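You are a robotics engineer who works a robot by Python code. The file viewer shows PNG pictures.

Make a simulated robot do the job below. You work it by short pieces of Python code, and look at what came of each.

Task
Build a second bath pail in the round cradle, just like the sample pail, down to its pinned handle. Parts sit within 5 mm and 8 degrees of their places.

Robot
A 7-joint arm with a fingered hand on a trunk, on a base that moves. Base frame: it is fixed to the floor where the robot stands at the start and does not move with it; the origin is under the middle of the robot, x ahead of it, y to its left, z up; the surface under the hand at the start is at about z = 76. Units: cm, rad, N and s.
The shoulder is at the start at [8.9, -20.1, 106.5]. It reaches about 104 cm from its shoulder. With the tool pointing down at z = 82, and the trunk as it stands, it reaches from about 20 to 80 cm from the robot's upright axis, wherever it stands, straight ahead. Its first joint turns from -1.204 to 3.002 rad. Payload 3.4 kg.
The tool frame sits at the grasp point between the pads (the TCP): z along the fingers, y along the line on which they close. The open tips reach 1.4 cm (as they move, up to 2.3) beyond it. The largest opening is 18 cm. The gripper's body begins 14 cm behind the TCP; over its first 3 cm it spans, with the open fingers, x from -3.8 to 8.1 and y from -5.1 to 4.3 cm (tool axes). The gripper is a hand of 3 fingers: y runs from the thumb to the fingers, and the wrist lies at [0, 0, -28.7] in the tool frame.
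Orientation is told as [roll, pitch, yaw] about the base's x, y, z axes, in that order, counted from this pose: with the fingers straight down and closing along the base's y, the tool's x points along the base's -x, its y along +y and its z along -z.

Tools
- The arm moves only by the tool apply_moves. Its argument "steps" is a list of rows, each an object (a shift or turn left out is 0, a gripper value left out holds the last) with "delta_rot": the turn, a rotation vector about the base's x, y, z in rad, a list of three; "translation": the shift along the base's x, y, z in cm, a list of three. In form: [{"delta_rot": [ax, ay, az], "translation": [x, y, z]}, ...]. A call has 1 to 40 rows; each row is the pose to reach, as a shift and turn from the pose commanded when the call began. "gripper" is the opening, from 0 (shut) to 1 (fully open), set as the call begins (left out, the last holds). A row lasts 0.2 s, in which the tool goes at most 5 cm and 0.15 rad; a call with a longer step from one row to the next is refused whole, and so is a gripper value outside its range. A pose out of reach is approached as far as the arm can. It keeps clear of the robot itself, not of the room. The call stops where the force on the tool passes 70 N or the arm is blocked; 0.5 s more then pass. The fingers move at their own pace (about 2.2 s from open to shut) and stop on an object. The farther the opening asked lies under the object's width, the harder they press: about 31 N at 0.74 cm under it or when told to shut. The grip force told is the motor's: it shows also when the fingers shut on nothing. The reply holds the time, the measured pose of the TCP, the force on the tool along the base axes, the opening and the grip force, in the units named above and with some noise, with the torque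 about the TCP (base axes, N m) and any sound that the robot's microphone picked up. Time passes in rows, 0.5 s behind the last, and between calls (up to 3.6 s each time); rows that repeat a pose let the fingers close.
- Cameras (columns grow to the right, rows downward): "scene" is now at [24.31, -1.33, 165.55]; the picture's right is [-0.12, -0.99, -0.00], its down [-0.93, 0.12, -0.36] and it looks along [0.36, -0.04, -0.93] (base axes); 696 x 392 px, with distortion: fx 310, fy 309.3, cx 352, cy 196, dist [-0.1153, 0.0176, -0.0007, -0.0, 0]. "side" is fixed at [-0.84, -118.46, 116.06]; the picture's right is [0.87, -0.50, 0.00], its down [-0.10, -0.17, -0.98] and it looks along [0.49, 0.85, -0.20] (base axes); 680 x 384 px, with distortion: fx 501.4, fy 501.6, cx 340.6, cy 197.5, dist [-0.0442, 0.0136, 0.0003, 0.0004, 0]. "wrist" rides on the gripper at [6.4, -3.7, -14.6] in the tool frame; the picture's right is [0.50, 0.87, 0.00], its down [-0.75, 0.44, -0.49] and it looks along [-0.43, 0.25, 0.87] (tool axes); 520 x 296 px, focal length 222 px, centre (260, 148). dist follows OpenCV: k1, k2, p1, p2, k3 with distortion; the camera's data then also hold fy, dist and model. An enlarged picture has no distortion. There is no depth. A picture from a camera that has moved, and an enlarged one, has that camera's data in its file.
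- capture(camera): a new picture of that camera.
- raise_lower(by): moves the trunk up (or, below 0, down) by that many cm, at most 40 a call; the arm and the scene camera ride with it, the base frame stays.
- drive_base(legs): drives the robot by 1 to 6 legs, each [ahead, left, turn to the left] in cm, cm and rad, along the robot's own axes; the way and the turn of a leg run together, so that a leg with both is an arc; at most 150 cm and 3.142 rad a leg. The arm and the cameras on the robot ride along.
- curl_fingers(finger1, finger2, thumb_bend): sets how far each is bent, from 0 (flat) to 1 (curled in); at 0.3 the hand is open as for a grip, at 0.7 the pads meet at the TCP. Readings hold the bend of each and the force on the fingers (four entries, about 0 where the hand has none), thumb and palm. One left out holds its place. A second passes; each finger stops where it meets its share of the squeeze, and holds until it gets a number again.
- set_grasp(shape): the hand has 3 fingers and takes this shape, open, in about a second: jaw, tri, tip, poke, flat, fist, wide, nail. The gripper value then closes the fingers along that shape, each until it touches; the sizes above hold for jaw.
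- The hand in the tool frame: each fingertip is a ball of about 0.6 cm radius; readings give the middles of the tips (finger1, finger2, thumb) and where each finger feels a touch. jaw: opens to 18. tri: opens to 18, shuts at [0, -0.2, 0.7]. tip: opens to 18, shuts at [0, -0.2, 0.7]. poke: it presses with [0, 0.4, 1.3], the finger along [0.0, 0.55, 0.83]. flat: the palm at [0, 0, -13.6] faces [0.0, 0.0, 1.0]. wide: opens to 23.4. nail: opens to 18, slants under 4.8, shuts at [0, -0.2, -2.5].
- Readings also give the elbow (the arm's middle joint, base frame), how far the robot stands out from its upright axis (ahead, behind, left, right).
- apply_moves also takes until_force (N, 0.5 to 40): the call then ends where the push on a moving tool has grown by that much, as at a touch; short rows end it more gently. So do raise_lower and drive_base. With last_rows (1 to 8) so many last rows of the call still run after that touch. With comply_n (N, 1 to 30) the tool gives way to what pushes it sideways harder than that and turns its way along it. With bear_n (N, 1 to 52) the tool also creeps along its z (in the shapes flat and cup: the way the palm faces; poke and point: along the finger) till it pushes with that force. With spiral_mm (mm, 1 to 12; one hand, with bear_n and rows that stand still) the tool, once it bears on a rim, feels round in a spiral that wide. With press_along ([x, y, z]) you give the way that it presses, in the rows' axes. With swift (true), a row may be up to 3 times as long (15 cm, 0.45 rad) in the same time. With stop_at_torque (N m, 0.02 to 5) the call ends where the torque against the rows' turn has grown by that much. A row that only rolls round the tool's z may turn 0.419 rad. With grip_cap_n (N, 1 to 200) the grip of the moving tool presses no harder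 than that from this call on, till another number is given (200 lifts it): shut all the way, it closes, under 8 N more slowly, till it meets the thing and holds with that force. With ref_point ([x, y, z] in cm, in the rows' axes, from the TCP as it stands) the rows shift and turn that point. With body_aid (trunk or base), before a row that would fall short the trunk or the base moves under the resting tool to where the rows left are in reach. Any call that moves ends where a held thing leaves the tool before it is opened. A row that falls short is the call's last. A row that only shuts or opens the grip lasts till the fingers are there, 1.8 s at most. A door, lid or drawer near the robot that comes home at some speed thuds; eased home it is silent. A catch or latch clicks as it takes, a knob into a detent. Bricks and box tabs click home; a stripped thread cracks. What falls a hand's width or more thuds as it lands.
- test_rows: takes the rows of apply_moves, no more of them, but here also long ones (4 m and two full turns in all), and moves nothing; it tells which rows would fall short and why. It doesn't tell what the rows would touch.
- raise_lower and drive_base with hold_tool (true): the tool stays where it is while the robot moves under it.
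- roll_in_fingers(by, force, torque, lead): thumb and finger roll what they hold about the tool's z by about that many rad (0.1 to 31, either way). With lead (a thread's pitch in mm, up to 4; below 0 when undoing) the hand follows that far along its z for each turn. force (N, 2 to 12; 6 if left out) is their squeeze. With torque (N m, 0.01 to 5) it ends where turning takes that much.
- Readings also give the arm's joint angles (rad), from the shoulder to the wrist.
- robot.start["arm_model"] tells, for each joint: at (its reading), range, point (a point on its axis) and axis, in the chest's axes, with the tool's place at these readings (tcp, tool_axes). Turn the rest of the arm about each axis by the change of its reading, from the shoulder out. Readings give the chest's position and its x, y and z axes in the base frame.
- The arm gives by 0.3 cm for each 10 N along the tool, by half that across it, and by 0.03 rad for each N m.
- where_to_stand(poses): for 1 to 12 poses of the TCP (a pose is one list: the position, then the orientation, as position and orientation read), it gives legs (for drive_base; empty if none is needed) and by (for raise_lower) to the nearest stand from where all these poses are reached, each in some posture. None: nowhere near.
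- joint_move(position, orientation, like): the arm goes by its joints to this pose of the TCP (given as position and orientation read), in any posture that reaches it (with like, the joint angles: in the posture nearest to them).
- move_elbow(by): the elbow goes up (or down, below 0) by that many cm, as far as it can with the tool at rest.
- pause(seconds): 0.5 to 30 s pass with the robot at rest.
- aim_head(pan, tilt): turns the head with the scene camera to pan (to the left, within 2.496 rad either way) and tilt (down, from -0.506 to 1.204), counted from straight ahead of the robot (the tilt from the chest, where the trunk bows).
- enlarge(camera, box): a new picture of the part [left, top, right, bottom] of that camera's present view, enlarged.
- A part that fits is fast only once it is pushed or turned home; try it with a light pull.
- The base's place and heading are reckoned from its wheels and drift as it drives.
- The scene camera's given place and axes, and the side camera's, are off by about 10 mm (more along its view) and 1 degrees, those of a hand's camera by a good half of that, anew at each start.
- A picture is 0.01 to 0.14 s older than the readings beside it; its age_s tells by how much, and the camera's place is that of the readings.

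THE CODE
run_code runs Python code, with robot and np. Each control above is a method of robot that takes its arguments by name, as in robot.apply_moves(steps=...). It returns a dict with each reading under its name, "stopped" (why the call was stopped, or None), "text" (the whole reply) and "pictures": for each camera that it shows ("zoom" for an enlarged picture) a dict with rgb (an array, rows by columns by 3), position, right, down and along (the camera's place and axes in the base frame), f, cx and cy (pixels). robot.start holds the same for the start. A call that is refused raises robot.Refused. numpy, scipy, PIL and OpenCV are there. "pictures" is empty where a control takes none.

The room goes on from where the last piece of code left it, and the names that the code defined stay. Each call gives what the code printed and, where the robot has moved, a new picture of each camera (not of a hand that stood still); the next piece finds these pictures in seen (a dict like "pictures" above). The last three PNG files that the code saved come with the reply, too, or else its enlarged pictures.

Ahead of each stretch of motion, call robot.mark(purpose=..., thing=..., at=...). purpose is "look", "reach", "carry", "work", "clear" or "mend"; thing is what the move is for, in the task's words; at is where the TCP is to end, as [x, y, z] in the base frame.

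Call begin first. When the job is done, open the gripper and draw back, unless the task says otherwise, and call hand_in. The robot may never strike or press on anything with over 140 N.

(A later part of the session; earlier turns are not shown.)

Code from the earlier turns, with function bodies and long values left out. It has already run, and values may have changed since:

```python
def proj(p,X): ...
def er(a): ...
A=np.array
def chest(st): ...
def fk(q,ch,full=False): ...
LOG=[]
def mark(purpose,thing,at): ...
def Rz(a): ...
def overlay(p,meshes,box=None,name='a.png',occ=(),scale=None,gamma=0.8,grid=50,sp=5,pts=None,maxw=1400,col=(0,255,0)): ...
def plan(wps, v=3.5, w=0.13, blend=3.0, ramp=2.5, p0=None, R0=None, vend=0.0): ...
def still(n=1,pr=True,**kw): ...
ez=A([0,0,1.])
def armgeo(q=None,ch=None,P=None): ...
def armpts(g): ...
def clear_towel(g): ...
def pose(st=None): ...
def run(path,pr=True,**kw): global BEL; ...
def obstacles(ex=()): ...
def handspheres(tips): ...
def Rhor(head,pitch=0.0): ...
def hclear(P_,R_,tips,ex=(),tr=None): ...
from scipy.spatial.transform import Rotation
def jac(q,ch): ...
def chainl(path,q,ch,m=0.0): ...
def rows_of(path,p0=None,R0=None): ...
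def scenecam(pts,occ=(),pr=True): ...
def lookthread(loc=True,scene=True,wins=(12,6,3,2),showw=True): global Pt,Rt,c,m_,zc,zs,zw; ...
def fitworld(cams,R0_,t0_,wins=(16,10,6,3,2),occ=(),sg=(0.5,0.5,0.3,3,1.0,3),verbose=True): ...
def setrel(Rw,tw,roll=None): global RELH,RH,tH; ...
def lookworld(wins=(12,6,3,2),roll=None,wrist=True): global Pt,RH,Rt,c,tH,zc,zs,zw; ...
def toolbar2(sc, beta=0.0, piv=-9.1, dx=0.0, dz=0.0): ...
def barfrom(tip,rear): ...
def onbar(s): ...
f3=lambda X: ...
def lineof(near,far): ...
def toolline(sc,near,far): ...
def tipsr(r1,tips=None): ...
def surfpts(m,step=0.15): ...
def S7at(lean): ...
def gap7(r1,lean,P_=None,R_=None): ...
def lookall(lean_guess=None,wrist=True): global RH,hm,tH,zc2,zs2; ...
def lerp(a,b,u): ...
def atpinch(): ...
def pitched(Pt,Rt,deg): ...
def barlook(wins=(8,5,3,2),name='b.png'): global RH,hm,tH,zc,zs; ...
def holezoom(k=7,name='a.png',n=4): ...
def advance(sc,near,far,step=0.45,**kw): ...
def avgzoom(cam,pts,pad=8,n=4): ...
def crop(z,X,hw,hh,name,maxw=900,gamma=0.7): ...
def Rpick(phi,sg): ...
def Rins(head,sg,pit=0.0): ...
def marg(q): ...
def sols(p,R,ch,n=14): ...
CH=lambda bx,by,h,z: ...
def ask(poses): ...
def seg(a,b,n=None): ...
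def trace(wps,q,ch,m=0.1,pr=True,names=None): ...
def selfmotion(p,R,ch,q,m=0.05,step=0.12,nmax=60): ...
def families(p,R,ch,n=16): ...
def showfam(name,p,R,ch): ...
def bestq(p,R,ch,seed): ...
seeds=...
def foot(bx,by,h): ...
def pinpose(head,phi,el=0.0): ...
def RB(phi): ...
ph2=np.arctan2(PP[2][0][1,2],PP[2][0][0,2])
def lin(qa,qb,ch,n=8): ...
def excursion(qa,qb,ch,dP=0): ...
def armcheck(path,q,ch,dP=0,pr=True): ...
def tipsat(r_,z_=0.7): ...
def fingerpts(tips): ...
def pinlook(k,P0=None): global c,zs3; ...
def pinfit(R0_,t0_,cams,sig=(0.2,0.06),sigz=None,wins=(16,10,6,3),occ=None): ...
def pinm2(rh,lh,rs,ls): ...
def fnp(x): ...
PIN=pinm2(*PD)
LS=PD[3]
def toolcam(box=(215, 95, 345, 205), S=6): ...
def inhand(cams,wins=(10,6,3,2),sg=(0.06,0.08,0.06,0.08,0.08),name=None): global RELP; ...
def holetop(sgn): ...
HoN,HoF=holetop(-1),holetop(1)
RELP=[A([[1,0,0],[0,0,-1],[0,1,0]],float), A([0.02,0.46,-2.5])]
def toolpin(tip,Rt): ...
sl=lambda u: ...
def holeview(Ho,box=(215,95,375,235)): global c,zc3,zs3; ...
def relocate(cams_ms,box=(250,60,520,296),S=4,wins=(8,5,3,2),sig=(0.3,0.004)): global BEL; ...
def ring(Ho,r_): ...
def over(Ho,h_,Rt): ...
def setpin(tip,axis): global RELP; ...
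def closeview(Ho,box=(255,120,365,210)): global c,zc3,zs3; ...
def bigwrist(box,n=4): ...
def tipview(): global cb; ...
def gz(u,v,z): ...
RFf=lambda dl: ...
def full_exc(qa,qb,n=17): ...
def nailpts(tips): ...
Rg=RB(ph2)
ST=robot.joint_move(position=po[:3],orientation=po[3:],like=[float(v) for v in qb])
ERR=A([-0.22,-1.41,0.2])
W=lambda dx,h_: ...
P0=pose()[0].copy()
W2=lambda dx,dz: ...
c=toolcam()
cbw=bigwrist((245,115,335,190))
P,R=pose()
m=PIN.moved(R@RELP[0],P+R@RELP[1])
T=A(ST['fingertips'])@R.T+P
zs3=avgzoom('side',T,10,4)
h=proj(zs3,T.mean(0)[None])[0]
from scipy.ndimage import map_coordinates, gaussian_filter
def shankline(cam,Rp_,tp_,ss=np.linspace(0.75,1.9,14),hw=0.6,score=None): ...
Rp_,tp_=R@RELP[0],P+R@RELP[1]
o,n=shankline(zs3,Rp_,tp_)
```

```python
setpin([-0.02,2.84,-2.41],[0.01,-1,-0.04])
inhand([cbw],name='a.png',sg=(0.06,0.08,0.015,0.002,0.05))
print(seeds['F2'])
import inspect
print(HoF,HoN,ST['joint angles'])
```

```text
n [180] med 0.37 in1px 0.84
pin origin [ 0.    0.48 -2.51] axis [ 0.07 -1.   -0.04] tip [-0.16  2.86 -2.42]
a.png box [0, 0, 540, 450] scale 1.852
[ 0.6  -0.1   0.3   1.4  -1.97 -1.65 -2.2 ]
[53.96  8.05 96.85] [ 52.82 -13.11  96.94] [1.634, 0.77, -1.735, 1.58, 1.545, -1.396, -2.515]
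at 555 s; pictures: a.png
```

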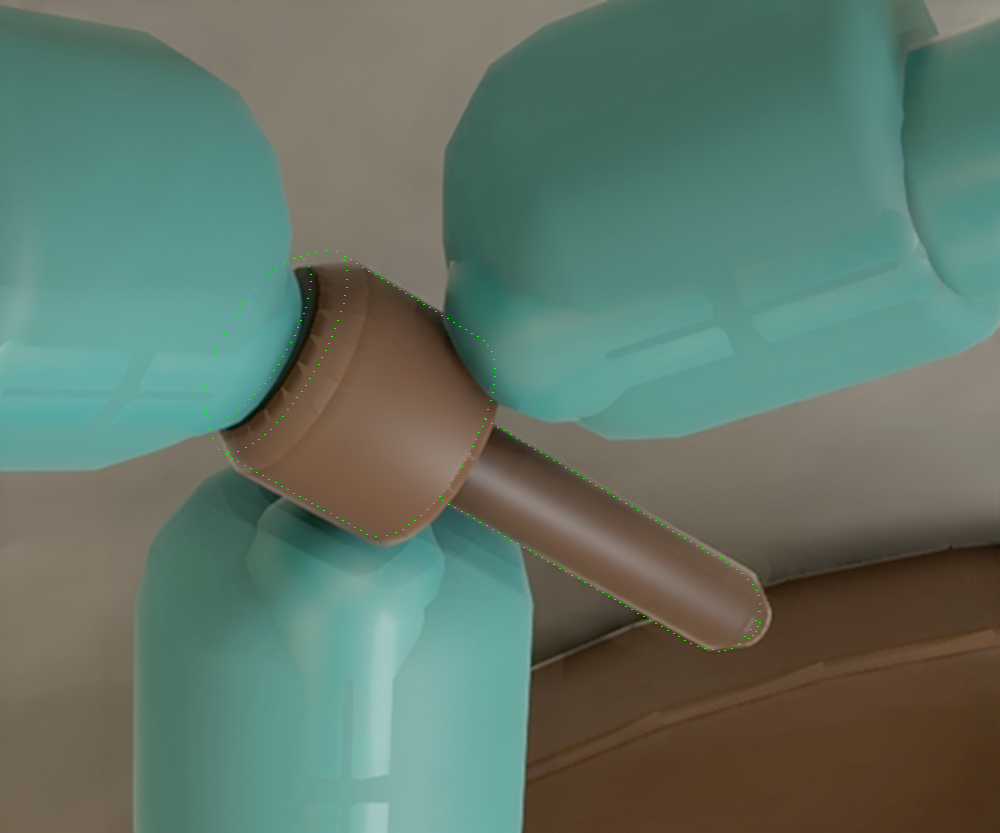

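```python
setpin([-0.14,2.87,-2.43],[0.055,-1,-0.035])
q0=A(ST['joint angles']); chn=chest(ST); P,R=pose(); dP=P-fk(q0,chn)[0]; tips=A(ST['fingertips'])
b0=A(ST['robot x, y, heading']); zc=chn[0][2]
print(dP,chn[0],CH(*b0,zc)[0], fk(q0,CH(*b0,zc))[0],fk(q0,chn)[0])
d2r=np.radians
def simulate(stand,hd_mid,Pmid,dl=14,zc2=None,pr=False):
    Rm=Rhor(d2r(hd_mid),0.0); Rf=Rhor(d2r(-92.45+dl),0.0)
    Pf,_=toolpin(HoF,Rf)
    p1=seg((P,R),(P+A([1,0,12]),R),4)+seg((P+A([1,0,12]),R),(A(Pmid,float),Rm),16)
    Q1=chainl([(p_-dP,R_) for p_,R_ in p1],q0,CH(*b0,zc),0.1)
    q=Q1[-1]; Q2=[]
    for u in np.linspace(0,1,12)[1:]:
        b=b0+(A(stand)-b0)*u; q=chainl([(A(Pmid)-dP,Rm)],q,CH(*b,zc),0.1)[0]; Q2.append(q)
    ch2=CH(*stand,zc)
    p3=seg((A(Pmid,float),Rm),(Pf+ez*4,Rf),10)+[(Pf,Rf)]
    Q3=chainl([(p_-dP,R_) for p_,R_ in p3],q,ch2,0.1)
    err=np.linalg.norm(fk(Q3[-1],ch2)[0]+dP-Pf)+20*np.linalg.norm(Rotation.from_matrix(fk(Q3[-1],ch2)[1]@Rf.T).as_rotvec())
    g=armgeo(Q3[-1],ch2,Pf)
    return Q1,A(Q2),Q3,err,g
for stand in [(-16,16,0.7),(-12,18,0.7),(-12,18,0.9),(-8,18,1.0),(-16,20,0.5),(-20,20,0.4),(-10,19,1.3),(-5,20,1.4),(-5,24,1.57)]:
    Q1,Q2,Q3,err,g=simulate(stand,-30,(54,6,107))
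    print(stand,'q1',Q1[-1].round(2),'| qf',Q3[-1].round(2),'err %.2f'%err,'marg %.2f %.2f %.2f'%(marg(Q1).min(),marg(Q2).min(),marg(Q3).min()),'elbow',g['elbow'].round(0))
```

```text
[ 0.17 -1.56 -0.23] [  8.02  17.51 117.71] [  7.98  17.78 117.71] [70.44 -8.19 81.21] [70.5  -8.34 81.15]
(-16, 16, 0.7) q1 [ 2.33 -0.3  -2.38  2.41  1.43 -2.06  0.07] | qf [ 0.68  0.04  0.14  1.24 -1.7  -1.91 -1.85] err 0.00 marg -0.24 0.07 0.10 elbow [20. 16. 87.]
(-12, 18, 0.7) q1 [ 2.33 -0.3  -2.38  2.41  1.43 -2.06  0.07] | qf [ 0.57  0.03  0.13  1.43 -1.72 -1.91 -1.93] err 0.00 marg -0.24 0.06 0.10 elbow [22. 16. 85.]
(-12, 18, 0.9) q1 [ 2.33 -0.3  -2.38  2.41  1.43 -2.06  0.07] | qf [ 2.16  2.   -2.47  2.5   0.03 -1.91 -1.17] err 27.21 marg -0.24 0.06 -0.06 elbow [ 24. -19. 110.]
(-8, 18, 1.0) q1 [ 2.33 -0.3  -2.38  2.41  1.43 -2.06  0.07] | qf [ 2.17  0.48 -2.47  2.64  2.19 -1.91  0.77] err 28.84 marg -0.24 0.07 -0.13 elbow [ 56.  23. 133.]
(-16, 20, 0.5) q1 [ 2.33 -0.3  -2.38  2.41  1.43 -2.06  0.07] | qf [ 2.1   0.53 -2.47  1.75  1.46 -1.91 -0.35] err 12.76 marg -0.24 -0.20 0.10 elbow [ 33.   2. 131.]
(-20, 20, 0.4) q1 [ 2.33 -0.3  -2.38  2.41  1.43 -2.06  0.07] | qf [ 1.99  0.35 -2.47  1.5   1.38 -1.91 -0.52] err 9.93 marg -0.24 0.06 0.10 elbow [ 28.   5. 128.]
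(-10, 19, 1.3) q1 [ 2.33 -0.3  -2.38  2.41  1.43 -2.06  0.07] | qf [ 1.54  0.85 -2.47  2.41  1.98 -1.91  0.98] err 34.02 marg -0.24 -0.20 0.10 elbow [ 62.  30. 122.]
(-5, 20, 1.4) q1 [ 2.33 -0.3  -2.38  2.41  1.43 -2.06  0.07] | qf [ 1.47  1.34 -2.47  2.41  1.97 -1.91  0.91] err 27.47 marg -0.24 -0.20 0.10 elbow [ 68.  24. 123.]
(-5, 24, 1.57) q1 [ 2.33 -0.3  -2.38  2.41  1.43 -2.06  0.07] | qf [ 0.35  2.12 -1.53  2.41  1.49 -1.91  0.24] err 0.56 marg -0.24 -0.20 -0.12 elbow [ 50.  23. 135.]
at 555 s; pictures: none, as the robot has not moved
```

```python
def jpath(qa,qb,ch,dP_,n=21):
    out=[]
    for u in np.linspace(0,1,n):
        q=qa+(qb-qa)*u; p_,R_=fk(q,ch); p_=p_+dP_; g=armgeo(q,ch,p_)
        S=handspheres(tips); X=S[:,:3]@R_.T+p_
        ap=armpts(g); ymax=max(max(pp[1]+r for pp,r in ap),(X[:,1]+S[:,3]).max())
        out.append((u,p_,R_,hclear(p_,R_,tips),ymax,g))
    return out
Rf=Rhor(d2r(-92.45+14),0.0); Pf,_=toolpin(HoF,Rf); print(Pf)
for stand,zc_ in [((-16,16,0.7),zc),((-14,18,0.8),zc),((-12,18,0.9),zc),((-16,16,0.7),zc+12)]:
    ch2=CH(*stand,zc_)
    qf,e=bestq(Pf-dP,Rf,ch2,seeds['F2'])
    qpre,e2=bestq(Pf+ez*8-Rf[:,2]*2-dP,Rf,ch2,qf)
    Ql=chainl([(p_-dP,R_) for p_,R_ in seg((P,R),(P+A([0,1,22-(zc_-zc)]),R),8)],q0,CH(*b0,zc),0.1)
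    qa=Ql[-1]
    J=jpath(qa,qpre,ch2,dP)
    print(stand,zc_.round(0),'qf',qf.round(2),round(e,2),'marg',marg(qf).min().round(2),'qpre',qpre.round(2),'qa',qa.round(2),'exc',excursion(qa,qpre,ch2,dP))
    for u,p_,R_,hc,ym,g in J[::2]: print('   ',round(u,1),p_.round(0),R_[:,2].round(1),hc,'ymax %.0f'%ym,'elb',g['elbow'].round(0),'wc',g['wc'].round(0))
```

```text
[54.31  5.64 99.72]
(-16, 16, 0.7) 118.0 qf [ 0.72 -0.13  0.4   1.26 -1.94 -1.73 -1.81] 0.0 marg 0.28 qpre [ 0.82 -0.13  0.35  1.31 -1.99 -1.73 -1.97] qa [ 1.93  0.74 -1.6   1.52  1.76 -1.73 -2.54] exc (np.float64(29.0), np.float64(0.0), np.float64(7.05))
    0.0 [ 51.  37. 103.] [ 0.  0. -1.] (np.float64(24.0), 'handle', np.float64(28.62)) ymax 45 elb [ 38.   3. 126.] wc [ 51.  37. 132.]
    0.1 [ 56.  43. 107.] [ 0.3  0.1 -1. ] (np.float64(26.22), 'sT0', np.float64(32.43)) ymax 50 elb [ 38.   7. 123.] wc [ 48.  40. 135.]
    0.2 [ 60.  48. 113.] [ 0.5  0.2 -0.8] (np.float64(27.58), 'sT0', np.float64(36.97)) ymax 52 elb [ 38.  10. 120.] wc [ 46.  42. 137.]
    0.3 [ 64.  49. 119.] [ 0.7  0.2 -0.7] (np.float64(29.74), 'sT0', np.float64(41.78)) ymax 52 elb [ 38.  14. 117.] wc [ 44.  42. 138.]
    0.4 [ 67.  47. 123.] [ 0.8  0.2 -0.5] (np.float64(30.71), 'sT0', np.float64(45.7)) ymax 52 elb [ 36.  16. 113.] wc [ 43.  42. 138.]
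    0.5 [ 69.  42. 125.] [ 0.9  0.1 -0.4] (np.float64(29.88), 'sT0', np.float64(47.04)) ymax 49 elb [ 35.  18. 109.] wc [ 43.  40. 137.]
    0.6 [ 70.  35. 124.] [ 0.9 -0.2 -0.3] (np.float64(28.01), 'sT0', np.float64(44.86)) ymax 48 elb [ 33.  20. 106.] wc [ 44.  39. 134.]
    0.7 [ 69.  26. 120.] [ 0.8 -0.4 -0.3] (np.float64(24.93), 'sT0', np.float64(40.75)) ymax 47 elb [ 30.  22. 102.] wc [ 45.  38. 129.]
    0.8 [ 66.  18. 115.] [ 0.7 -0.7 -0.3] (np.float64(18.25), 'S0', np.float64(35.81)) ymax 45 elb [27. 23. 98.] wc [ 46.  37. 124.]
    0.9 [ 60.  11. 111.] [ 0.4 -0.9 -0.2] (np.float64(11.08), 'S0', np.float64(30.97)) ymax 43 elb [23. 23. 94.] wc [ 48.  36. 117.]
    1.0 [ 54.   8. 108.] [ 0.2 -1.   0. ] (np.float64(7.05), 'S0', np.float64(26.76)) ymax 40 elb [19. 23. 91.] wc [ 48.  36. 108.]
(-14, 18, 0.8) 118.0 qf [ 0.61 -0.08  0.48  1.45 -1.92 -1.68 -1.88] 0.0 marg 0.32 qpre [ 0.73 -0.08  0.43  1.5  -1.97 -1.68 -2.05] qa [ 1.93  0.74 -1.6   1.52  1.76 -1.73 -2.54] exc (np.float64(29.0), np.float64(0.0), np.float64(7.05))
    0.0 [ 50.  46. 103.] [ 0.  0. -1.] (np.float64(26.97), 'railF61', np.float64(28.62)) ymax 54 elb [ 41.  11. 126.] wc [ 50.  46. 132.]
    0.1 [ 54.  52. 107.] [ 0.3  0.1 -1. ] (np.float64(29.89), 'sT0', np.float64(32.12)) ymax 59 elb [ 41.  14. 123.] wc [ 47.  49. 134.]
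    0.2 [ 58.  57. 112.] [ 0.5  0.3 -0.8] (np.float64(32.77), 'sT0', np.float64(36.56)) ymax 62 elb [ 41.  18. 120.] wc [ 44.  50. 136.]
    0.3 [ 61.  59. 118.] [ 0.7  0.4 -0.7] (np.float64(35.2), 'sT0', np.float64(41.52)) ymax 62 elb [ 40.  20. 116.] wc [ 42.  49. 137.]
    0.4 [ 64.  58. 123.] [ 0.8  0.3 -0.5] (np.float64(35.45), 'sT0', np.float64(45.78)) ymax 61 elb [ 38.  23. 112.] wc [ 41.  48. 138.]
    0.5 [ 67.  52. 125.] [ 0.9  0.2 -0.4] (np.float64(33.02), 'sT0', np.float64(47.36)) ymax 58 elb [ 36.  24. 108.] wc [ 41.  46. 136.]
    0.6 [ 70.  43. 124.] [ 0.9 -0.  -0.3] (np.float64(28.76), 'sT0', np.float64(44.98)) ymax 53 elb [ 34.  25. 104.] wc [ 43.  44. 133.]
    0.7 [ 70.  33. 121.] [ 0.9 -0.3 -0.3] (np.float64(25.21), 'sT0', np.float64(40.66)) ymax 51 elb [ 31.  26. 100.] wc [ 44.  42. 129.]
    0.8 [ 67.  22. 115.] [ 0.7 -0.6 -0.3] (np.float64(20.55), 'handle', np.float64(35.46)) ymax 48 elb [28. 26. 95.] wc [ 46.  40. 123.]
    0.9 [ 61.  13. 111.] [ 0.5 -0.8 -0.2] (np.float64(11.95), 'S0', np.float64(30.57)) ymax 45 elb [24. 26. 92.] wc [ 47.  38. 116.]
    1.0 [ 54.   8. 108.] [ 0.2 -1.   0. ] (np.float64(7.05), 'S0', np.float64(26.76)) ymax 40 elb [20. 25. 88.] wc [ 48.  36. 108.]
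(-12, 18, 0.9) 118.0 qf [ 0.55 -0.07  0.56  1.58 -1.91 -1.66 -1.93] 0.0 marg 0.33 qpre [ 0.66 -0.05  0.51  1.63 -1.98 -1.65 -2.1 ] qa [ 1.93  0.74 -1.6   1.52  1.76 -1.73 -2.54] exc (np.float64(29.5), np.float64(0.0), np.float64(7.05))
    0.0 [ 49.  52. 103.] [ 0.  0. -1.] (np.float64(28.9), 'railF61', np.float64(28.62)) ymax 61 elb [ 44.  16. 126.] wc [ 49.  52. 132.]
    0.1 [ 52.  59. 107.] [ 0.2  0.2 -1. ] (np.float64(34.37), 'sT0', np.float64(32.05)) ymax 66 elb [ 43.  20. 123.] wc [ 45.  54. 134.]
    0.2 [ 54.  65. 112.] [ 0.4  0.3 -0.8] (np.float64(38.15), 'sT0', np.float64(36.58)) ymax 69 elb [ 42.  23. 119.] wc [ 42.  55. 136.]
    0.3 [ 57.  67. 119.] [ 0.6  0.5 -0.7] (np.float64(40.47), 'sT0', np.float64(41.77)) ymax 69 elb [ 41.  25. 115.] wc [ 40.  54. 137.]
    0.4 [ 61.  65. 124.] [ 0.7  0.5 -0.5] (np.float64(40.16), 'sT0', np.float64(46.33)) ymax 67 elb [ 40.  27. 111.] wc [ 39.  52. 138.]
    0.5 [ 65.  59. 126.] [ 0.9  0.3 -0.4] (np.float64(37.0), 'sT0', np.float64(47.75)) ymax 63 elb [ 38.  29. 107.] wc [ 40.  49. 136.]
    0.6 [ 69.  49. 125.] [ 1.   0.1 -0.3] (np.float64(30.92), 'sT0', np.float64(45.19)) ymax 57 elb [ 35.  29. 103.] wc [ 42.  46. 133.]
    0.7 [ 70.  38. 121.] [ 0.9 -0.2 -0.3] (np.float64(24.87), 'sT0', np.float64(40.54)) ymax 53 elb [32. 29. 98.] wc [ 43.  44. 129.]
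    0.8 [ 68.  25. 115.] [ 0.8 -0.5 -0.3] (np.float64(20.8), 'sT0', np.float64(35.04)) ymax 50 elb [29. 29. 94.] wc [ 45.  41. 123.]
    0.9 [ 62.  15. 110.] [ 0.5 -0.8 -0.2] (np.float64(12.57), 'S0', np.float64(30.14)) ymax 46 elb [25. 28. 90.] wc [ 47.  39. 116.]
    1.0 [ 54.   8. 108.] [ 0.2 -1.   0. ] (np.float64(7.05), 'S0', np.float64(26.76)) ymax 41 elb [21. 26. 87.] wc [ 48.  36. 108.]
(-16, 16, 0.7) 130.0 qf [ 0.65 -0.15  0.54  0.92 -1.97 -1.74 -1.45] 0.0 marg 0.26 qpre [ 0.7  -0.16  0.46  1.06 -1.98 -1.76 -1.64] qa [ 1.77  0.78 -1.67  1.6   1.65 -1.54 -2.51] exc (np.float64(31.6), np.float64(0.0), np.float64(7.05))
    0.0 [ 51.  37. 107.] [ 0.1  0.  -1. ] (np.float64(26.07), 'handle', np.float64(33.07)) ymax 44 elb [ 37.   1. 135.] wc [ 49.  36. 136.]
    0.1 [ 56.  44. 113.] [ 0.3  0.2 -0.9] (np.float64(29.68), 'sT0', np.float64(38.64)) ymax 49 elb [ 37.   5. 132.] wc [ 47.  39. 140.]
    0.2 [ 61.  48. 120.] [ 0.6  0.2 -0.8] (np.float64(32.5), 'sT0', np.float64(44.5)) ymax 52 elb [ 37.   8. 130.] wc [ 45.  41. 143.]
    0.3 [ 65.  49. 127.] [ 0.7  0.3 -0.6] (np.float64(35.34), 'sT0', np.float64(50.1)) ymax 52 elb [ 36.  12. 126.] wc [ 44.  41. 145.]
    0.4 [ 68.  46. 131.] [ 0.8  0.2 -0.5] (np.float64(36.21), 'sT0', np.float64(53.6)) ymax 52 elb [ 35.  14. 123.] wc [ 44.  41. 145.]
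    0.5 [ 71.  40. 131.] [ 0.9 -0.  -0.4] (np.float64(34.76), 'sT0', np.float64(53.3)) ymax 48 elb [ 33.  17. 119.] wc [ 45.  40. 144.]
    0.6 [ 72.  32. 129.] [ 0.9 -0.2 -0.4] (np.float64(31.89), 'sT0', np.float64(49.79)) ymax 47 elb [ 30.  18. 115.] wc [ 46.  39. 140.]
    0.7 [ 70.  23. 124.] [ 0.8 -0.5 -0.4] (np.float64(27.76), 'S0', np.float64(44.45)) ymax 46 elb [ 28.  20. 112.] wc [ 48.  38. 135.]
    0.8 [ 66.  16. 118.] [ 0.6 -0.7 -0.3] (np.float64(19.61), 'S0', np.float64(38.34)) ymax 45 elb [ 24.  21. 108.] wc [ 49.  37. 127.]
    0.9 [ 60.  10. 112.] [ 0.4 -0.9 -0.2] (np.float64(11.94), 'S0', np.float64(32.31)) ymax 42 elb [ 20.  21. 105.] wc [ 50.  36. 118.]
    1.0 [ 54.   8. 108.] [ 0.2 -1.   0. ] (np.float64(7.05), 'S0', np.float64(26.76)) ymax 40 elb [ 16.  22. 102.] wc [ 48.  36. 108.]
at 555 s; pictures: none, as the robot has not moved
```

```python
def handmax(p_,R_):
    S=handspheres(tips); X=S[:,:3]@R_.T+p_; return X,S[:,3]
def towelhand(p_,R_):
    X,r=handmax(p_,R_); lo=A([60,-66,101.5]); hi=A([68,-35.8,133])
    return (np.linalg.norm(np.maximum(0,np.maximum(lo-X,X-hi)),axis=1)-r).min()
TR=obstacles(())
def exc2(qa,qb,ch):
    Ps=A([fk(qa+(qb-qa)*u,ch)[0] for u in np.linspace(0,1,13)])
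    d=Ps[-1]-Ps[0]; L=np.linalg.norm(d); d/=L
    t=np.clip((Ps-Ps[0])@d,0,L); return np.linalg.norm(Ps-Ps[0]-t[:,None]*d,axis=1).max(),min(Ps[0,2],Ps[-1,2])-Ps[:,2].min(),np.linalg.norm(np.diff(Ps,axis=0),axis=1).sum(),Ps[:,1].max()
stand=(-16,16,0.7); ch1=CH(*b0,zc); ch2=CH(*stand,zc)
qf,e=bestq(Pf-dP,Rf,ch2,seeds['F2']); qpre,e2=bestq(Pf+ez*7-Rf[:,2]*2-dP,Rf,ch2,qf)
res=[]
for hd in [-80,-60,-40,-20,0,11]:
  for pt in [0,25,50]:
    for Pm in [(72,-12,106),(66,-16,106),(74,-20,106),(62,-10,106),(58,-20,106)]:
        Rm=Rhor(d2r(hd),d2r(pt)); Pm=A(Pm,float)
        p1=seg((P,R),(P+A([1,0,10]),R),3)+seg((P+A([1,0,10]),R),(Pm,Rm),12)
        Q1=chainl([(p_-dP,R_) for p_,R_ in p1],q0,ch1,0.1); qa=Q1[-1]
        err=np.linalg.norm(fk(qa,ch1)[0]+dP-Pm)
        tw=min(clear_towel(armgeo(qq,ch1,p_)).min() for qq,(p_,R_) in zip(Q1,p1))
        ex=exc2(qa,qpre,ch2)
        res.append((hd,pt,tuple(Pm),round(err,1),marg(Q1).min().round(2),round(tw,1),np.round(ex,0),qa.round(2)))
for r_ in sorted([r_ for r_ in res if r_[3]<0.2 and r_[4]>0.1],key=lambda r_:r_[6][0])[:25]: print(r_)
```

```text
(-60, 50, (np.float64(72.0), np.float64(-12.0), np.float64(106.0)), np.float64(0.0), np.float64(0.11), np.float64(9.9), array([30.,  0., 87., 52.]), array([ 1.96,  0.68, -1.77,  1.86,  1.22, -1.89, -1.02]))
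(-60, 50, (np.float64(74.0), np.float64(-20.0), np.float64(106.0)), np.float64(0.0), np.float64(0.19), np.float64(9.9), array([30.,  0., 83., 47.]), array([ 1.95,  0.8 , -1.78,  1.8 ,  1.13, -1.82, -1.18]))
(-40, 0, (np.float64(74.0), np.float64(-20.0), np.float64(106.0)), np.float64(0.0), np.float64(0.15), np.float64(9.9), array([30.,  0., 78., 41.]), array([ 1.59,  0.92, -1.99,  2.04, -0.14, -1.86, -1.15]))
(-20, 0, (np.float64(72.0), np.float64(-12.0), np.float64(106.0)), np.float64(0.0), np.float64(0.19), np.float64(9.9), array([33.,  0., 83., 43.]), array([ 1.48,  1.03, -1.91,  2.22, -0.37, -1.61, -1.24]))
(-40, 25, (np.float64(74.0), np.float64(-20.0), np.float64(106.0)), np.float64(0.0), np.float64(0.27), np.float64(9.9), array([34.,  0., 87., 43.]), array([ 1.78,  0.97, -1.86,  2.14,  0.45, -1.74, -1.27]))
(-40, 50, (np.float64(72.0), np.float64(-12.0), np.float64(106.0)), np.float64(0.0), np.float64(0.27), np.float64(9.9), array([34.,  0., 92., 50.]), array([ 1.95,  0.84, -1.74,  2.05,  1.09, -1.73, -1.3 ]))
(-40, 50, (np.float64(74.0), np.float64(-20.0), np.float64(106.0)), np.float64(0.0), np.float64(0.37), np.float64(9.9), array([34.,  0., 88., 45.]), array([ 1.93,  0.97, -1.73,  1.97,  1.04, -1.64, -1.48]))
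(-20, 0, (np.float64(74.0), np.float64(-20.0), np.float64(106.0)), np.float64(0.0), np.float64(0.25), np.float64(9.9), array([35.,  0., 85., 39.]), array([ 1.44,  1.21, -1.84,  2.13, -0.41, -1.36, -1.21]))
(-20, 50, (np.float64(74.0), np.float64(-20.0), np.float64(106.0)), np.float64(0.0), np.float64(0.45), np.float64(8.0), array([36.,  0., 92., 42.]), array([ 1.89,  1.12, -1.67,  2.05,  1.04, -1.42, -1.83]))
(0, 0, (np.float64(72.0), np.float64(-12.0), np.float64(106.0)), np.float64(0.0), np.float64(0.2), np.float64(9.9), array([36.,  0., 90., 42.]), array([ 1.3 ,  1.31, -1.71,  2.2 , -0.6 , -0.99, -1.17]))
(11, 50, (np.float64(74.0), np.float64(-20.0), np.float64(106.0)), np.float64(0.0), np.float64(0.45), np.float64(2.0), array([36.,  0., 92., 41.]), array([ 1.84,  1.28, -1.56,  1.99,  1.33, -1.12, -2.55]))
(-40, 50, (np.float64(66.0), np.float64(-16.0), np.float64(106.0)), np.float64(0.0), np.float64(0.23), np.float64(9.9), array([37.,  0., 93., 44.]), array([ 1.96,  1.02, -1.72,  2.25,  1.1 , -1.78, -1.29]))
(-20, 25, (np.float64(72.0), np.float64(-12.0), np.float64(106.0)), np.float64(0.0), np.float64(0.19), np.float64(9.9), array([37.,  0., 93., 45.]), array([ 1.71,  1.06, -1.8 ,  2.33,  0.33, -1.55, -1.41]))
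(-20, 50, (np.float64(72.0), np.float64(-12.0), np.float64(106.0)), np.float64(0.0), np.float64(0.36), np.float64(9.9), array([37.,  0., 96., 47.]), array([ 1.91,  1.01, -1.68,  2.15,  1.04, -1.52, -1.64]))
(0, 50, (np.float64(74.0), np.float64(-20.0), np.float64(106.0)), np.float64(0.0), np.float64(0.45), np.float64(4.2), array([37.,  0., 93., 41.]), array([ 1.86,  1.24, -1.6 ,  2.04,  1.18, -1.2 , -2.27]))
(11, 0, (np.float64(72.0), np.float64(-12.0), np.float64(106.0)), np.float64(0.0), np.float64(0.23), np.float64(9.9), array([37.,  0., 93., 43.]), array([ 1.21,  1.42, -1.57,  2.1 , -0.81, -0.63, -0.96]))
(-40, 50, (np.float64(62.0), np.float64(-10.0), np.float64(106.0)), np.float64(0.0), np.float64(0.14), np.float64(9.9), array([38.,  0., 98., 47.]), array([ 1.99,  0.92, -1.71,  2.37,  1.19, -1.87, -1.1 ]))
(-20, 25, (np.float64(74.0), np.float64(-20.0), np.float64(106.0)), np.float64(0.0), np.float64(0.27), np.float64(9.9), array([38.,  0., 93., 41.]), array([ 1.69,  1.23, -1.76,  2.24,  0.32, -1.33, -1.53]))
(0, 0, (np.float64(74.0), np.float64(-20.0), np.float64(106.0)), np.float64(0.0), np.float64(0.28), np.float64(9.9), array([38.,  0., 92., 40.]), array([ 1.3 ,  1.43, -1.66,  2.04, -0.7 , -0.74, -1.  ]))
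(0, 50, (np.float64(72.0), np.float64(-12.0), np.float64(106.0)), np.float64(0.0), np.float64(0.34), np.float64(9.8), array([39.,  0., 98., 46.]), array([ 1.87,  1.15, -1.61,  2.17,  1.12, -1.29, -2.06]))
(11, 0, (np.float64(74.0), np.float64(-20.0), np.float64(106.0)), np.float64(0.0), np.float64(0.32), np.float64(9.0), array([39.,  0., 95., 41.]), array([ 1.21,  1.5 , -1.51,  1.89, -1.13, -0.41, -0.56]))
(11, 50, (np.float64(72.0), np.float64(-12.0), np.float64(106.0)), np.float64(0.0), np.float64(0.37), np.float64(8.0), array([39.,  0., 98., 45.]), array([ 1.85,  1.21, -1.57,  2.14,  1.23, -1.17, -2.32]))
(-20, 50, (np.float64(66.0), np.float64(-16.0), np.float64(106.0)), np.float64(0.0), np.float64(0.18), np.float64(9.9), array([40.,  0., 97., 41.]), array([ 1.92,  1.2 , -1.66,  2.33,  1.05, -1.55, -1.67]))
(0, 25, (np.float64(72.0), np.float64(-12.0), np.float64(106.0)), np.float64(0.0), np.float64(0.17), np.float64(9.9), array([40.,  0., 99., 44.]), array([ 1.61,  1.31, -1.69,  2.34,  0.32, -1.04, -1.7 ]))
(0, 25, (np.float64(74.0), np.float64(-20.0), np.float64(106.0)), np.float64(0.0), np.float64(0.3), np.float64(8.3), array([40.,  0., 99., 41.]), array([ 1.61,  1.43, -1.67,  2.22,  0.4 , -0.82, -1.83]))
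at 555 s; pictures: none, as the robot has not moved
```

```python
qup=A([0.8,1.2,-1.6,1.6,0.0,-1.6,-1.2])
for h_ in [0.9,1.1,1.3,1.57,1.8]:
    best=[]
    for x_ in [-40,-35,-30,-25,-20,-15]:
        for y_ in [16,19]:
            ch2=CH(x_,y_,h_,zc); q,e=bestq(Pf-dP,Rf,ch2,qup)
            g=armgeo(q,ch2,Pf); best.append((round(marg(q).min(),2),x_,y_,q.round(2),round(e,2),g['elbow'].round(0)))
    print(h_)
    for b in sorted(best,key=lambda b:-b[0]+b[4])[:4]: print('   ',b)
```

```text
0.9
    (np.float64(0.27), -35, 16, array([ 1.1 ,  0.38,  0.47,  0.39, -1.76, -1.74, -1.43]), np.float64(0.01), array([ 15.,  21., 101.]))
    (np.float64(0.21), -35, 19, array([ 0.99,  0.48,  0.13,  0.52, -1.37, -1.79, -1.5 ]), np.float64(0.0), array([16., 20., 99.]))
    (np.float64(0.05), -20, 19, array([-0.99,  2.52,  0.07,  1.72,  1.64, -1.94, -0.23]), np.float64(0.01), array([ 34.,  18., 130.]))
    (np.float64(0.03), -15, 19, array([-0.93,  2.54,  0.08,  1.88,  1.72, -1.96, -0.1 ]), np.float64(0.01), array([ 39.,  18., 131.]))
1.1
    (np.float64(0.2), -25, 19, array([-0.9 ,  2.36, -0.2 ,  1.65,  1.61, -1.81, -0.31]), np.float64(0.0), array([ 31.,  22., 130.]))
    (np.float64(0.18), -20, 19, array([-0.83,  2.39, -0.22,  1.83,  1.67, -1.83, -0.18]), np.float64(0.0), array([ 35.,  22., 132.]))
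    (np.float64(0.17), -25, 16, array([-0.95,  2.39, -0.13,  1.6 ,  1.65, -1.84, -0.33]), np.float64(0.01), array([ 30.,  21., 129.]))
    (np.float64(0.16), -15, 19, array([-0.78,  2.41, -0.21,  1.99,  1.73, -1.84, -0.05]), np.float64(0.0), array([ 39.,  22., 133.]))
1.3
    (np.float64(0.32), -30, 19, array([-0.81,  2.18, -0.47,  1.53,  1.59, -1.68, -0.41]), np.float64(0.0), array([ 27.,  26., 128.]))
    (np.float64(0.32), -25, 19, array([-0.73,  2.24, -0.53,  1.73,  1.64, -1.68, -0.28]), np.float64(0.0), array([ 31.,  26., 131.]))
    (np.float64(0.29), -25, 16, array([-0.78,  2.26, -0.45,  1.69,  1.68, -1.72, -0.3 ]), np.float64(0.0), array([ 30.,  25., 130.]))
    (np.float64(0.29), -20, 19, array([-0.66,  2.28, -0.55,  1.91,  1.67, -1.7 , -0.15]), np.float64(0.0), array([ 35.,  26., 133.]))
1.57
    (np.float64(0.45), -25, 16, array([-0.51,  2.11, -0.96,  1.74,  1.68, -1.55, -0.28]), np.float64(0.0), array([ 30.,  31., 131.]))
    (np.float64(0.45), -25, 19, array([-0.36,  2.08, -1.09,  1.77,  1.6 , -1.56, -0.26]), np.float64(0.0), array([ 30.,  31., 132.]))
    (np.float64(0.44), -30, 19, array([-0.38,  2.  , -1.07,  1.57,  1.57, -1.57, -0.39]), np.float64(0.0), array([ 26.,  30., 129.]))
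    (np.float64(0.42), -20, 19, array([-0.35,  2.14, -1.08,  1.95,  1.63, -1.55, -0.14]), np.float64(0.0), array([ 34.,  32., 134.]))
1.8
    (np.float64(0.55), -40, 19, array([ 0.28,  1.67, -2.01,  0.92,  1.73, -1.38, -0.77]), np.float64(0.0), array([ 17.,  34., 118.]))
    (np.float64(0.54), -40, 16, array([ 0.38,  1.67, -2.  ,  0.89,  1.65, -1.47, -0.78]), np.float64(0.0), array([ 17.,  31., 118.]))
    (np.float64(0.54), -25, 19, array([ 0.14,  2.01, -1.73,  1.74,  1.56, -1.47, -0.28]), np.float64(0.0), array([ 29.,  34., 131.]))
    (np.float64(0.53), -35, 19, array([ 0.38,  1.85, -1.94,  1.28,  1.55, -1.47, -0.56]), np.float64(0.0), array([ 21.,  32., 125.]))
at 555 s; pictures: none, as the robot has not moved
```

```python
def selfmotion(q,ch,p_,R_,n=400,step=0.03):
    out=[q.copy()]; prev=None
    for i in range(n):
        J=jac(q,ch); nv=np.linalg.svd(J)[2][-1]
        if prev is None:
            z0=fk(q,ch,True)[2][3][2]; z1=fk(q+nv*0.01,ch,True)[2][3][2]; nv=nv if z1<z0 else -nv
        elif nv@prev<0: nv=-nv
        prev=nv; qn=chainl([(p_,R_)],q+nv*step,ch,-1.0)[0]
        if marg(qn).min()<0.03: break
        if i>5 and fk(qn,ch,True)[2][3][2]>fk(q,ch,True)[2][3][2]+1e-4: break
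        q=qn; out.append(q.copy())
    return A(out)
def armobs(q,ch,p_):
    g=armgeo(q,ch,p_); ap=armpts(g); X=A([a for a,r in ap]); r=A([r for a,r in ap])
    d,j=TR[0].query(X); d=d-r
    tb=np.linalg.norm(np.maximum(0,np.maximum(A([37,-45,60])-X,X-A([92,45,76.2]))),axis=1)-r
    return round(d.min(),1),TR[1][j[d.argmin()]],round(tb.min(),1),round((X[:,1]+r).max(),1)
def world_after(Pm,Rm,stand):
    Q=Rz(stand[2]-b0[2]); return A([stand[0],stand[1],0])+ERR*[1,1,0]+Q@(Pm-A([b0[0],b0[1],0])-ERR*[1,1,0]),Q@Rm
for stand in [(-16,16,0.7),(-14,16,0.8)]:
  ch2=CH(*stand,zc)
  for hd,pt,Pm in [(-35,0,(74,-20,106)),(-30,0,(77,-20,106)),(-20,0,(79,-18,106)),(-35,10,(77,-21,106))]:
    Rm=Rhor(d2r(hd),d2r(pt)); Pm=A(Pm,float)
    p1=seg((P,R),(P+A([1,0,8]),R),3)+seg((P+A([1,0,8]),R),(Pm,Rm),14)
    Q1=chainl([(p_-dP,R_) for p_,R_ in p1],q0,ch1,0.1); qa=Q1[-1]
    Pw,Rw=world_after(Pm,Rm,stand); pf,Rf_=fk(qa,ch2)
    Qs=selfmotion(qa,ch2,pf,Rf_)
    print(stand,hd,Pm,'->',Pw.round(0),'marg1 %.2f'%marg(Q1).min(),'hcl',min(hclear(p_,R_,tips,tr=TR)[0] for p_,R_ in p1),'twl %.1f'%min(towelhand(p_,R_) for p_,R_ in p1),'qa',qa.round(2))
    for q in Qs[::max(1,len(Qs)//5)].tolist()+[Qs[-1].tolist()]:
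        q=A(q); print('     ',q.round(2),fk(q,ch2,True)[2][3].round(0),armobs(q,ch2,Pw))
    p3=seg((Pw,Rw),(Pf+ez*5,Rf),12)+[(Pf,Rf)]
    Q3=chainl([(p_-dP,R_) for p_,R_ in p3],Qs[-1],ch2,0.1)
    print('   end',Q3[-1].round(2),'marg %.2f'%marg(Q3).min(),np.linalg.norm(fk(Q3[-1],ch2)[0]+dP-Pf).round(2),armobs(Q3[-1],ch2,Pf))
```

```text
-0.41  1.98 -0.8  -1.27 -2.12] [21.  3. 85.] (np.float64(12.7), 'rack', np.float64(10.3), np.float64(36.0))
      [ 0.39  0.05 -0.15  1.96 -0.91 -1.01 -2.41] [13. 12. 82.] (np.float64(17.2), 'rack', np.float64(14.6), np.float64(37.5))
      [ 0.39  0.02 -0.12  1.96 -0.92 -0.98 -2.44] [12. 13. 82.] (np.float64(17.6), 'rack', np.float64(15.1), np.float64(37.7))
   end [ 0.69 -0.02  0.24  1.25 -1.8  -1.83 -1.84] marg 0.17 0.0 (np.float64(7.8), 'railN31', np.float64(7.5), np.float64(38.2))
(-16, 16, 0.7) -30 [ 77. -20. 106.] -> [ 63.  33. 106.] marg1 0.33 hcl 3.44 twl 13.3 qa [ 1.51  1.02 -1.89  2.01 -0.27 -1.58 -1.21]
      [ 1.51  1.02 -1.89  2.01 -0.27 -1.58 -1.21] [ 38.  -6. 113.] (np.float64(10.6), 'S0', np.float64(19.5), np.float64(32.1))
      [ 1.16  1.01 -1.46  1.99 -0.37 -1.53 -1.4 ] [ 36.  -7. 107.] (np.float64(9.6), 'S7', np.float64(19.2), np.float64(31.9))
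      [ 0.84  0.9  -1.04  1.97 -0.49 -1.45 -1.61] [ 33.  -6. 100.] (np.float64(7.3), 'S4', np.float64(16.2), np.float64(32.0))
      [ 0.59  0.69 -0.66  1.95 -0.62 -1.31 -1.87] [28. -3. 92.] (np.float64(8.5), 'S3', np.float64(10.1), np.float64(33.8))
      [ 0.45  0.38 -0.34  1.93 -0.73 -1.12 -2.18] [21.  4. 85.] (np.float64(12.3), 'rack', np.float64(10.0), np.float64(35.7))
      [ 0.43  0.02 -0.08  1.92 -0.8  -0.9  -2.51] [13. 13. 82.] (np.float64(16.6), 'rack', np.float64(14.2), np.float64(37.4))
      [ 0.43  0.02 -0.08  1.92 -0.8  -0.9  -2.51] [13. 13. 82.] (np.float64(16.6), 'rack', np.float64(14.2), np.float64(37.4))
   end [ 0.7  -0.06  0.29  1.25 -1.84 -1.8  -1.83] marg 0.21 0.0 (np.float64(8.1), 'railN31', np.float64(7.7), np.float64(38.2))
(-16, 16, 0.7) -20 [ 79. -18. 106.] -> [ 63.  36. 106.] marg1 0.35 hcl 2.87 twl 13.5 qa [ 1.44  1.08 -1.8   1.99 -0.36 -1.33 -1.22]
      [ 1.44  1.08 -1.8   1.99 -0.36 -1.33 -1.22] [ 37.  -8. 113.] (np.float64(9.8), 'S0', np.float64(19.4), np.float64(30.1))
      [ 1.09  1.05 -1.36  1.98 -0.42 -1.28 -1.41] [ 35.  -9. 106.] (np.float64(9.6), 'S0', np.float64(19.1), np.float64(29.9))
      [ 0.76  0.93 -0.94  1.97 -0.48 -1.21 -1.63] [32. -8. 99.] (np.float64(7.2), 'S4', np.float64(15.9), np.float64(30.1))
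      [ 0.53  0.69 -0.57  1.96 -0.55 -1.09 -1.93] [27. -4. 91.] (np.float64(8.8), 'S3', np.float64(10.0), np.float64(32.0))
      [ 0.43  0.37 -0.28  1.95 -0.58 -0.95 -2.29] [20.  3. 84.] (np.float64(12.5), 'rack', np.float64(10.2), np.float64(34.1))
      [ 0.42  0.04 -0.06  1.96 -0.54 -0.82 -2.69] [13. 12. 82.] (np.float64(16.4), 'rack', np.float64(14.0), np.float64(35.7))
   end [ 0.72 -0.12  0.39  1.26 -1.94 -1.73 -1.81] marg 0.14 0.0 (np.float64(8.8), 'railN40', np.float64(8.2), np.float64(38.2))
(-16, 16, 0.7) -35 [ 77. -21. 106.] -> [ 63.  32. 106.] marg1 0.37 hcl 3.55 twl 13.3 qa [ 1.63  1.   -1.88  2.05  0.03 -1.63 -1.26]
      [ 1.63  1.   -1.88  2.05  0.03 -1.63 -1.26] [ 38.  -5. 116.] (np.float64(12.8), 'S0', np.float64(24.6), np.float64(33.8))
      [ 1.28  0.98 -1.46  2.02 -0.1  -1.64 -1.46] [ 37.  -5. 109.] (np.float64(10.3), 'S7', np.float64(24.3), np.float64(33.6))
      [ 0.96  0.87 -1.05  2.   -0.24 -1.61 -1.69] [ 35.  -4. 102.] (np.float64(8.0), 'S4', np.float64(17.8), np.float64(34.2))
      [ 0.71  0.66 -0.68  1.96 -0.41 -1.54 -1.97] [30. -0. 94.] (np.float64(7.1), 'S4', np.float64(10.8), np.float64(36.1))
      [ 0.58  0.35 -0.37  1.93 -0.59 -1.39 -2.29] [24.  7. 87.] (np.float64(12.2), 'rack', np.float64(9.4), np.float64(38.0))
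      [ 0.55  0.02 -0.11  1.91 -0.73 -1.2  -2.58] [16. 16. 85.] (np.float64(16.8), 'rack', np.float64(14.0), np.float64(39.4))
   end [ 0.68  0.04  0.14  1.24 -1.7  -1.91 -1.85] marg 0.10 0.0 (np.float64(7.2), 'railN30', np.float64(7.2), np.float64(38.2))
(-14, 16, 0.8) -35 [ 74. -20. 106.] -> [ 60.  39. 106.] marg1 0.26 hcl 3.55 twl 13.8 qa [ 1.55  0.99 -1.94  2.08 -0.22 -1.75 -1.19]
      [ 1.55  0.99 -1.94  2.08 -0.22 -1.75 -1.19] [ 42.   1. 114.] (np.float64(9.5), 'S0', np.float64(19.9), np.float64(37.4))
      [ 1.2   0.99 -1.52  2.05 -0.36 -1.7  -1.39] [ 40.  -1. 107.] (np.float64(6.9), 'S0', np.float64(19.5), np.float64(37.2))
      [ 0.87  0.9  -1.11  2.03 -0.5  -1.62 -1.6 ] [ 38.  -1. 100.] (np.float64(5.1), 'S4', np.float64(16.3), np.float64(37.2))
      [ 0.61  0.7  -0.73  2.   -0.65 -1.48 -1.85] [32.  1. 92.] (np.float64(5.0), 'S4', np.float64(9.0), np.float64(38.9))
      [ 0.45  0.41 -0.41  1.98 -0.8  -1.27 -2.12] [24.  7. 85.] (np.float64(10.5), 'rack', np.float64(7.7), np.float64(40.7))
      [ 0.39  0.05 -0.15  1.96 -0.91 -1.01 -2.41] [15. 15. 82.] (np.float64(16.4), 'rack', np.float64(13.6), np.float64(42.2))
      [ 0.39  0.02 -0.12  1.96 -0.92 -0.98 -2.44] [14. 15. 82.] (np.float64(16.9), 'rack', np.float64(14.1), np.float64(42.3))
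   end [ 0.6   0.01  0.32  1.4  -1.81 -1.82 -1.9 ] marg 0.18 0.0 (np.float64(6.6), 'railN31', np.float64(6.3), np.float64(38.3))
(-14, 16, 0.8) -30 [ 77. -20. 106.] -> [ 63.  41. 106.] marg1 0.33 hcl 3.44 twl 13.3 qa [ 1.51  1.02 -1.89  2.01 -0.27 -1.58 -1.21]
      [ 1.51  1.02 -1.89  2.01 -0.27 -1.58 -1.21] [ 42.  -1. 113.] (np.float64(8.8), 'S0', np.float64(19.5), np.float64(37.1))
      [ 1.16  1.01 -1.46  1.99 -0.37 -1.53 -1.4 ] [ 40.  -1. 107.] (np.float64(6.6), 'S0', np.float64(19.2), np.float64(36.9))
      [ 0.84  0.9  -1.04  1.97 -0.49 -1.45 -1.61] [ 37.  -1. 100.] (np.float64(4.9), 'S4', np.float64(15.9), np.float64(37.0))
      [ 0.59  0.69 -0.66  1.95 -0.62 -1.31 -1.87] [32.  1. 92.] (np.float64(5.3), 'S4', np.float64(8.6), np.float64(38.7))
      [ 0.45  0.38 -0.34  1.93 -0.73 -1.12 -2.18] [24.  7. 85.] (np.float64(10.3), 'rack', np.float64(7.9), np.float64(40.6))
      [ 0.43  0.02 -0.08  1.92 -0.8  -0.9  -2.51] [15. 16. 82.] (np.float64(15.9), 'rack', np.float64(13.2), np.float64(42.2))
      [ 0.43  0.02 -0.08  1.92 -0.8  -0.9  -2.51] [15. 16. 82.] (np.float64(15.9), 'rack', np.float64(13.2), np.float64(42.2))
   end [ 0.61 -0.02  0.36  1.4  -1.85 -1.79 -1.89] marg 0.22 0.0 (np.float64(7.0), 'railN31', np.float64(6.6), np.float64(38.3))
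(-14, 16, 0.8) -20 [ 79. -18. 106.] -> [ 63.  44. 106.] marg1 0.35 hcl 2.87 twl 13.5 qa [ 1.44  1.08 -1.8   1.99 -0.36 -1.33 -1.22]
      [ 1.44  1.08 -1.8   1.99 -0.36 -1.33 -1.22] [ 41.  -3. 113.] (np.float64(7.9), 'S0', np.float64(19.4), np.float64(35.2))
      [ 1.09  1.05 -1.36  1.98 -0.42 -1.28 -1.41] [ 40.  -4. 106.] (np.float64(6.6), 'S0', np.float64(19.1), np.float64(35.1))
      [ 0.76  0.93 -0.94  1.97 -0.48 -1.21 -1.63] [37. -3. 99.] (np.float64(5.0), 'S4', np.float64(15.5), np.float64(35.3))
      [ 0.53  0.69 -0.57  1.96 -0.55 -1.09 -1.93] [31.  0. 91.] (np.float64(5.9), 'S4', np.float64(8.3), np.float64(37.1))
      [ 0.43  0.37 -0.28  1.95 -0.58 -0.95 -2.29] [23.  7. 84.] (np.float64(10.5), 'rack', np.float64(8.2), np.float64(39.1))
      [ 0.42  0.04 -0.06  1.96 -0.54 -0.82 -2.69] [16. 15. 82.] (np.float64(15.6), 'rack', np.float64(12.9), np.float64(40.6))
   end [ 0.64 -0.1   0.46  1.4  -1.94 -1.71 -1.86] marg 0.14 0.0 (np.float64(7.8), 'railN40', np.float64(7.2), np.float64(38.3))
(-14, 16, 0.8) -35 [ 77. -21. 106.] -> [ 63.  40. 106.] marg1 0.37 hcl 3.55 twl 13.3 qa [ 1.63  1.   -1.88  2.05  0.03 -1.63 -1.26]
      [ 1.63  1.   -1.88  2.05  0.03 -1.63 -1.26] [ 42.   1. 116.] (np.float64(11.4), 'S0', np.float64(24.5), np.float64(38.9))
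      [ 1.28  0.98 -1.46  2.02 -0.1  -1.64 -1.46] [ 41.   0. 109.] (np.float64(7.6), 'S0', np.float64(24.2), np.float64(38.7))
      [ 0.96  0.87 -1.05  2.   -0.24 -1.61 -1.69] [ 39.   1. 102.] (np.float64(6.0), 'S3', np.float64(17.7), np.float64(39.2))
      [ 0.71  0.66 -0.68  1.96 -0.41 -1.54 -1.97] [34.  5. 94.] (np.float64(4.8), 'S3', np.float64(9.9), np.float64(41.1))
      [ 0.58  0.35 -0.37  1.93 -0.59 -1.39 -2.29] [26. 11. 87.] (np.float64(9.5), 'rack', np.float64(7.4), np.float64(42.9))
      [ 0.55  0.02 -0.11  1.91 -0.73 -1.2  -2.58] [18. 19. 85.] (np.float64(15.8), 'rack', np.float64(13.0), np.float64(44.3))
   end [ 0.58  0.09  0.22  1.39 -1.72 -1.91 -1.92] marg 0.10 0.0 (np.float64(6.1), 'railN30', np.float64(5.9), np.float64(38.3))
at 555 s; pictures: none, as the robot has not moved
```

```python
B=np.unique(A([l['robot x, y, heading'] for l in LOG if 'robot x, y, heading' in l]).round(1),axis=0); print(B)
stand=(-18,16,0.68); ch2=CH(*stand,zc)
Rm=Rhor(d2r(-30),0); Pm=A([77,-20,106.])
path=plan([(P+A([1.5,0,9]),R),(Pm,Rm)],v=3.5,w=0.13,blend=4)
print(len(path),[hclear(p_,R_,tips,tr=TR)[0] for p_,R_ in path],min(towelhand(p_,R_) for p_,R_ in path))
Q1=armcheck(path,q0,ch1,dP); qa=Q1[-1]
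print([armobs(q,ch1,p_)[0] for q,(p_,R_) in zip(Q1,path)])
Pw,Rw=world_after(Pm,Rm,stand); pf,Rf_=fk(qa,ch2); Qs=selfmotion(qa,ch2,pf,Rf_); print(Pw)
print(min(armobs(q,ch2,Pw)[0] for q in Qs),Qs[-1].round(2))
p3=seg((Pw,Rw),(Pf+ez*5,Rf),12)+[(Pf,Rf)]
Q3=chainl([(p_-dP,R_) for p_,R_ in p3],Qs[-1],ch2,0.1); print(Q3[-1].round(2),marg(Q3).min(),bestq(Pf-dP,Rf,ch2,Q3[-1])[0].round(2))
# sweep of hand and arm while driving
for u in np.linspace(0,1,8):
    b=b0+(A(stand)-b0)*u; pw,rw=world_after(Pm,Rm,b); chu=CH(*b,zc)
    print(u.round(2),pw.round(0),hclear(pw,rw,tips,tr=TR)[:2],armobs(qa,chu,pw),clear_towel(armgeo(qa,chu,pw)).round(0))
print(robot.test_rows(steps=rows_of(path))['text'])
```

```text
[[-62.5 -61.9   0.7]
 [-62.5 -61.8   0.7]
 [-56.4 -80.2   0.7]
 [-50.2  -5.2   0. ]
 [-48.4  10.3   0. ]
 [-37.5 -51.8  -0. ]
 [-34.4 -64.1   0.7]
 [-29.3 -64.8   0.7]
 [-21.5 -67.8   0.7]
 [-19.8 -67.4   0.7]
 [-19.7 -67.4   0.7]
 [-18.8   8.5   0. ]
 [  4.9  18.2   0. ]
 [  7.   12.4   0. ]
 [  7.7  22.    0. ]
 [  7.8  12.5   0. ]
 [  7.8  13.8   0. ]]
18 [np.float64(2.6), np.float64(3.8), np.float64(5.84), np.float64(7.78), np.float64(8.51), np.float64(9.15), np.float64(9.76), np.float64(10.3), np.float64(9.71), np.float64(9.09), np.float64(8.54), np.float64(7.84), np.float64(7.12), np.float64(6.26), np.float64(5.36), np.float64(4.34), np.float64(3.67), np.float64(3.44)] 13.253498890156157
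towel/rail min [11.8 10.5] at [2 3] end q [ 1.52  1.02 -1.89  2.01 -0.27 -1.58 -1.21] margin 0.34
[np.float64(10.3), np.float64(11.9), np.float64(14.1), np.float64(16.3), np.float64(16.9), np.float64(16.4), np.float64(15.7), np.float64(14.6), np.float64(13.2), np.float64(11.5), np.float64(9.7), np.float64(7.9), np.float64(6.1), np.float64(4.2), np.float64(2.4), np.float64(0.7), np.float64(-0.3), np.float64(-0.8)]
[ 61.14  31.39 106.  ]
8.7 [ 0.43  0.03 -0.09  1.92 -0.8  -0.9  -2.51]
[ 0.75 -0.04  0.28  1.15 -1.82 -1.8  -1.79] 0.20476238934283408 [ 0.77 -0.12  0.41  1.16 -1.95 -1.72 -1.76]
0.0 [ 77. -20. 106.] (np.float64(3.44), 'S7') (np.float64(-0.8), 'S7', np.float64(19.5), np.float64(-1.6)) [17. 26.]
0.14 [ 77. -13. 106.] (np.float64(4.51), 'handle') (np.float64(0.3), 'handle', np.float64(19.5), np.float64(2.9)) [17. 25.]
0.29 [ 76.  -6. 106.] (np.float64(3.37), 'S0') (np.float64(1.8), 'handle', np.float64(19.5), np.float64(7.4)) [18. 25.]
0.43 [ 75.   1. 106.] (np.float64(2.4), 'S0') (np.float64(2.1), 'S0', np.float64(19.5), np.float64(12.1)) [19. 24.]
0.57 [ 72.   9. 106.] (np.float64(3.62), 'S0') (np.float64(5.1), 'S0', np.float64(19.5), np.float64(16.9)) [20. 24.]
0.71 [ 69.  16. 106.] (np.float64(5.72), 'S0') (np.float64(8.4), 'S0', np.float64(19.5), np.float64(21.7)) [23. 25.]
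0.86 [ 66.  24. 106.] (np.float64(8.63), 'handle') (np.float64(10.7), 'S0', np.float64(19.5), np.float64(26.4)) [26. 26.]
1.0 [ 61.  31. 106.] (np.float64(13.82), 'handle') (np.float64(12.4), 'S0', np.float64(19.8), np.float64(31.1)) [30. 29.]
every row is in reach
fingertips at the last pose, as now bent (base frame): [[74.6, -18.2, 105.2], [75.7, -16.3, 105.2], [75.0, -17.3, 106.9]]
at 555 s; pictures: scene, wrist, side
```

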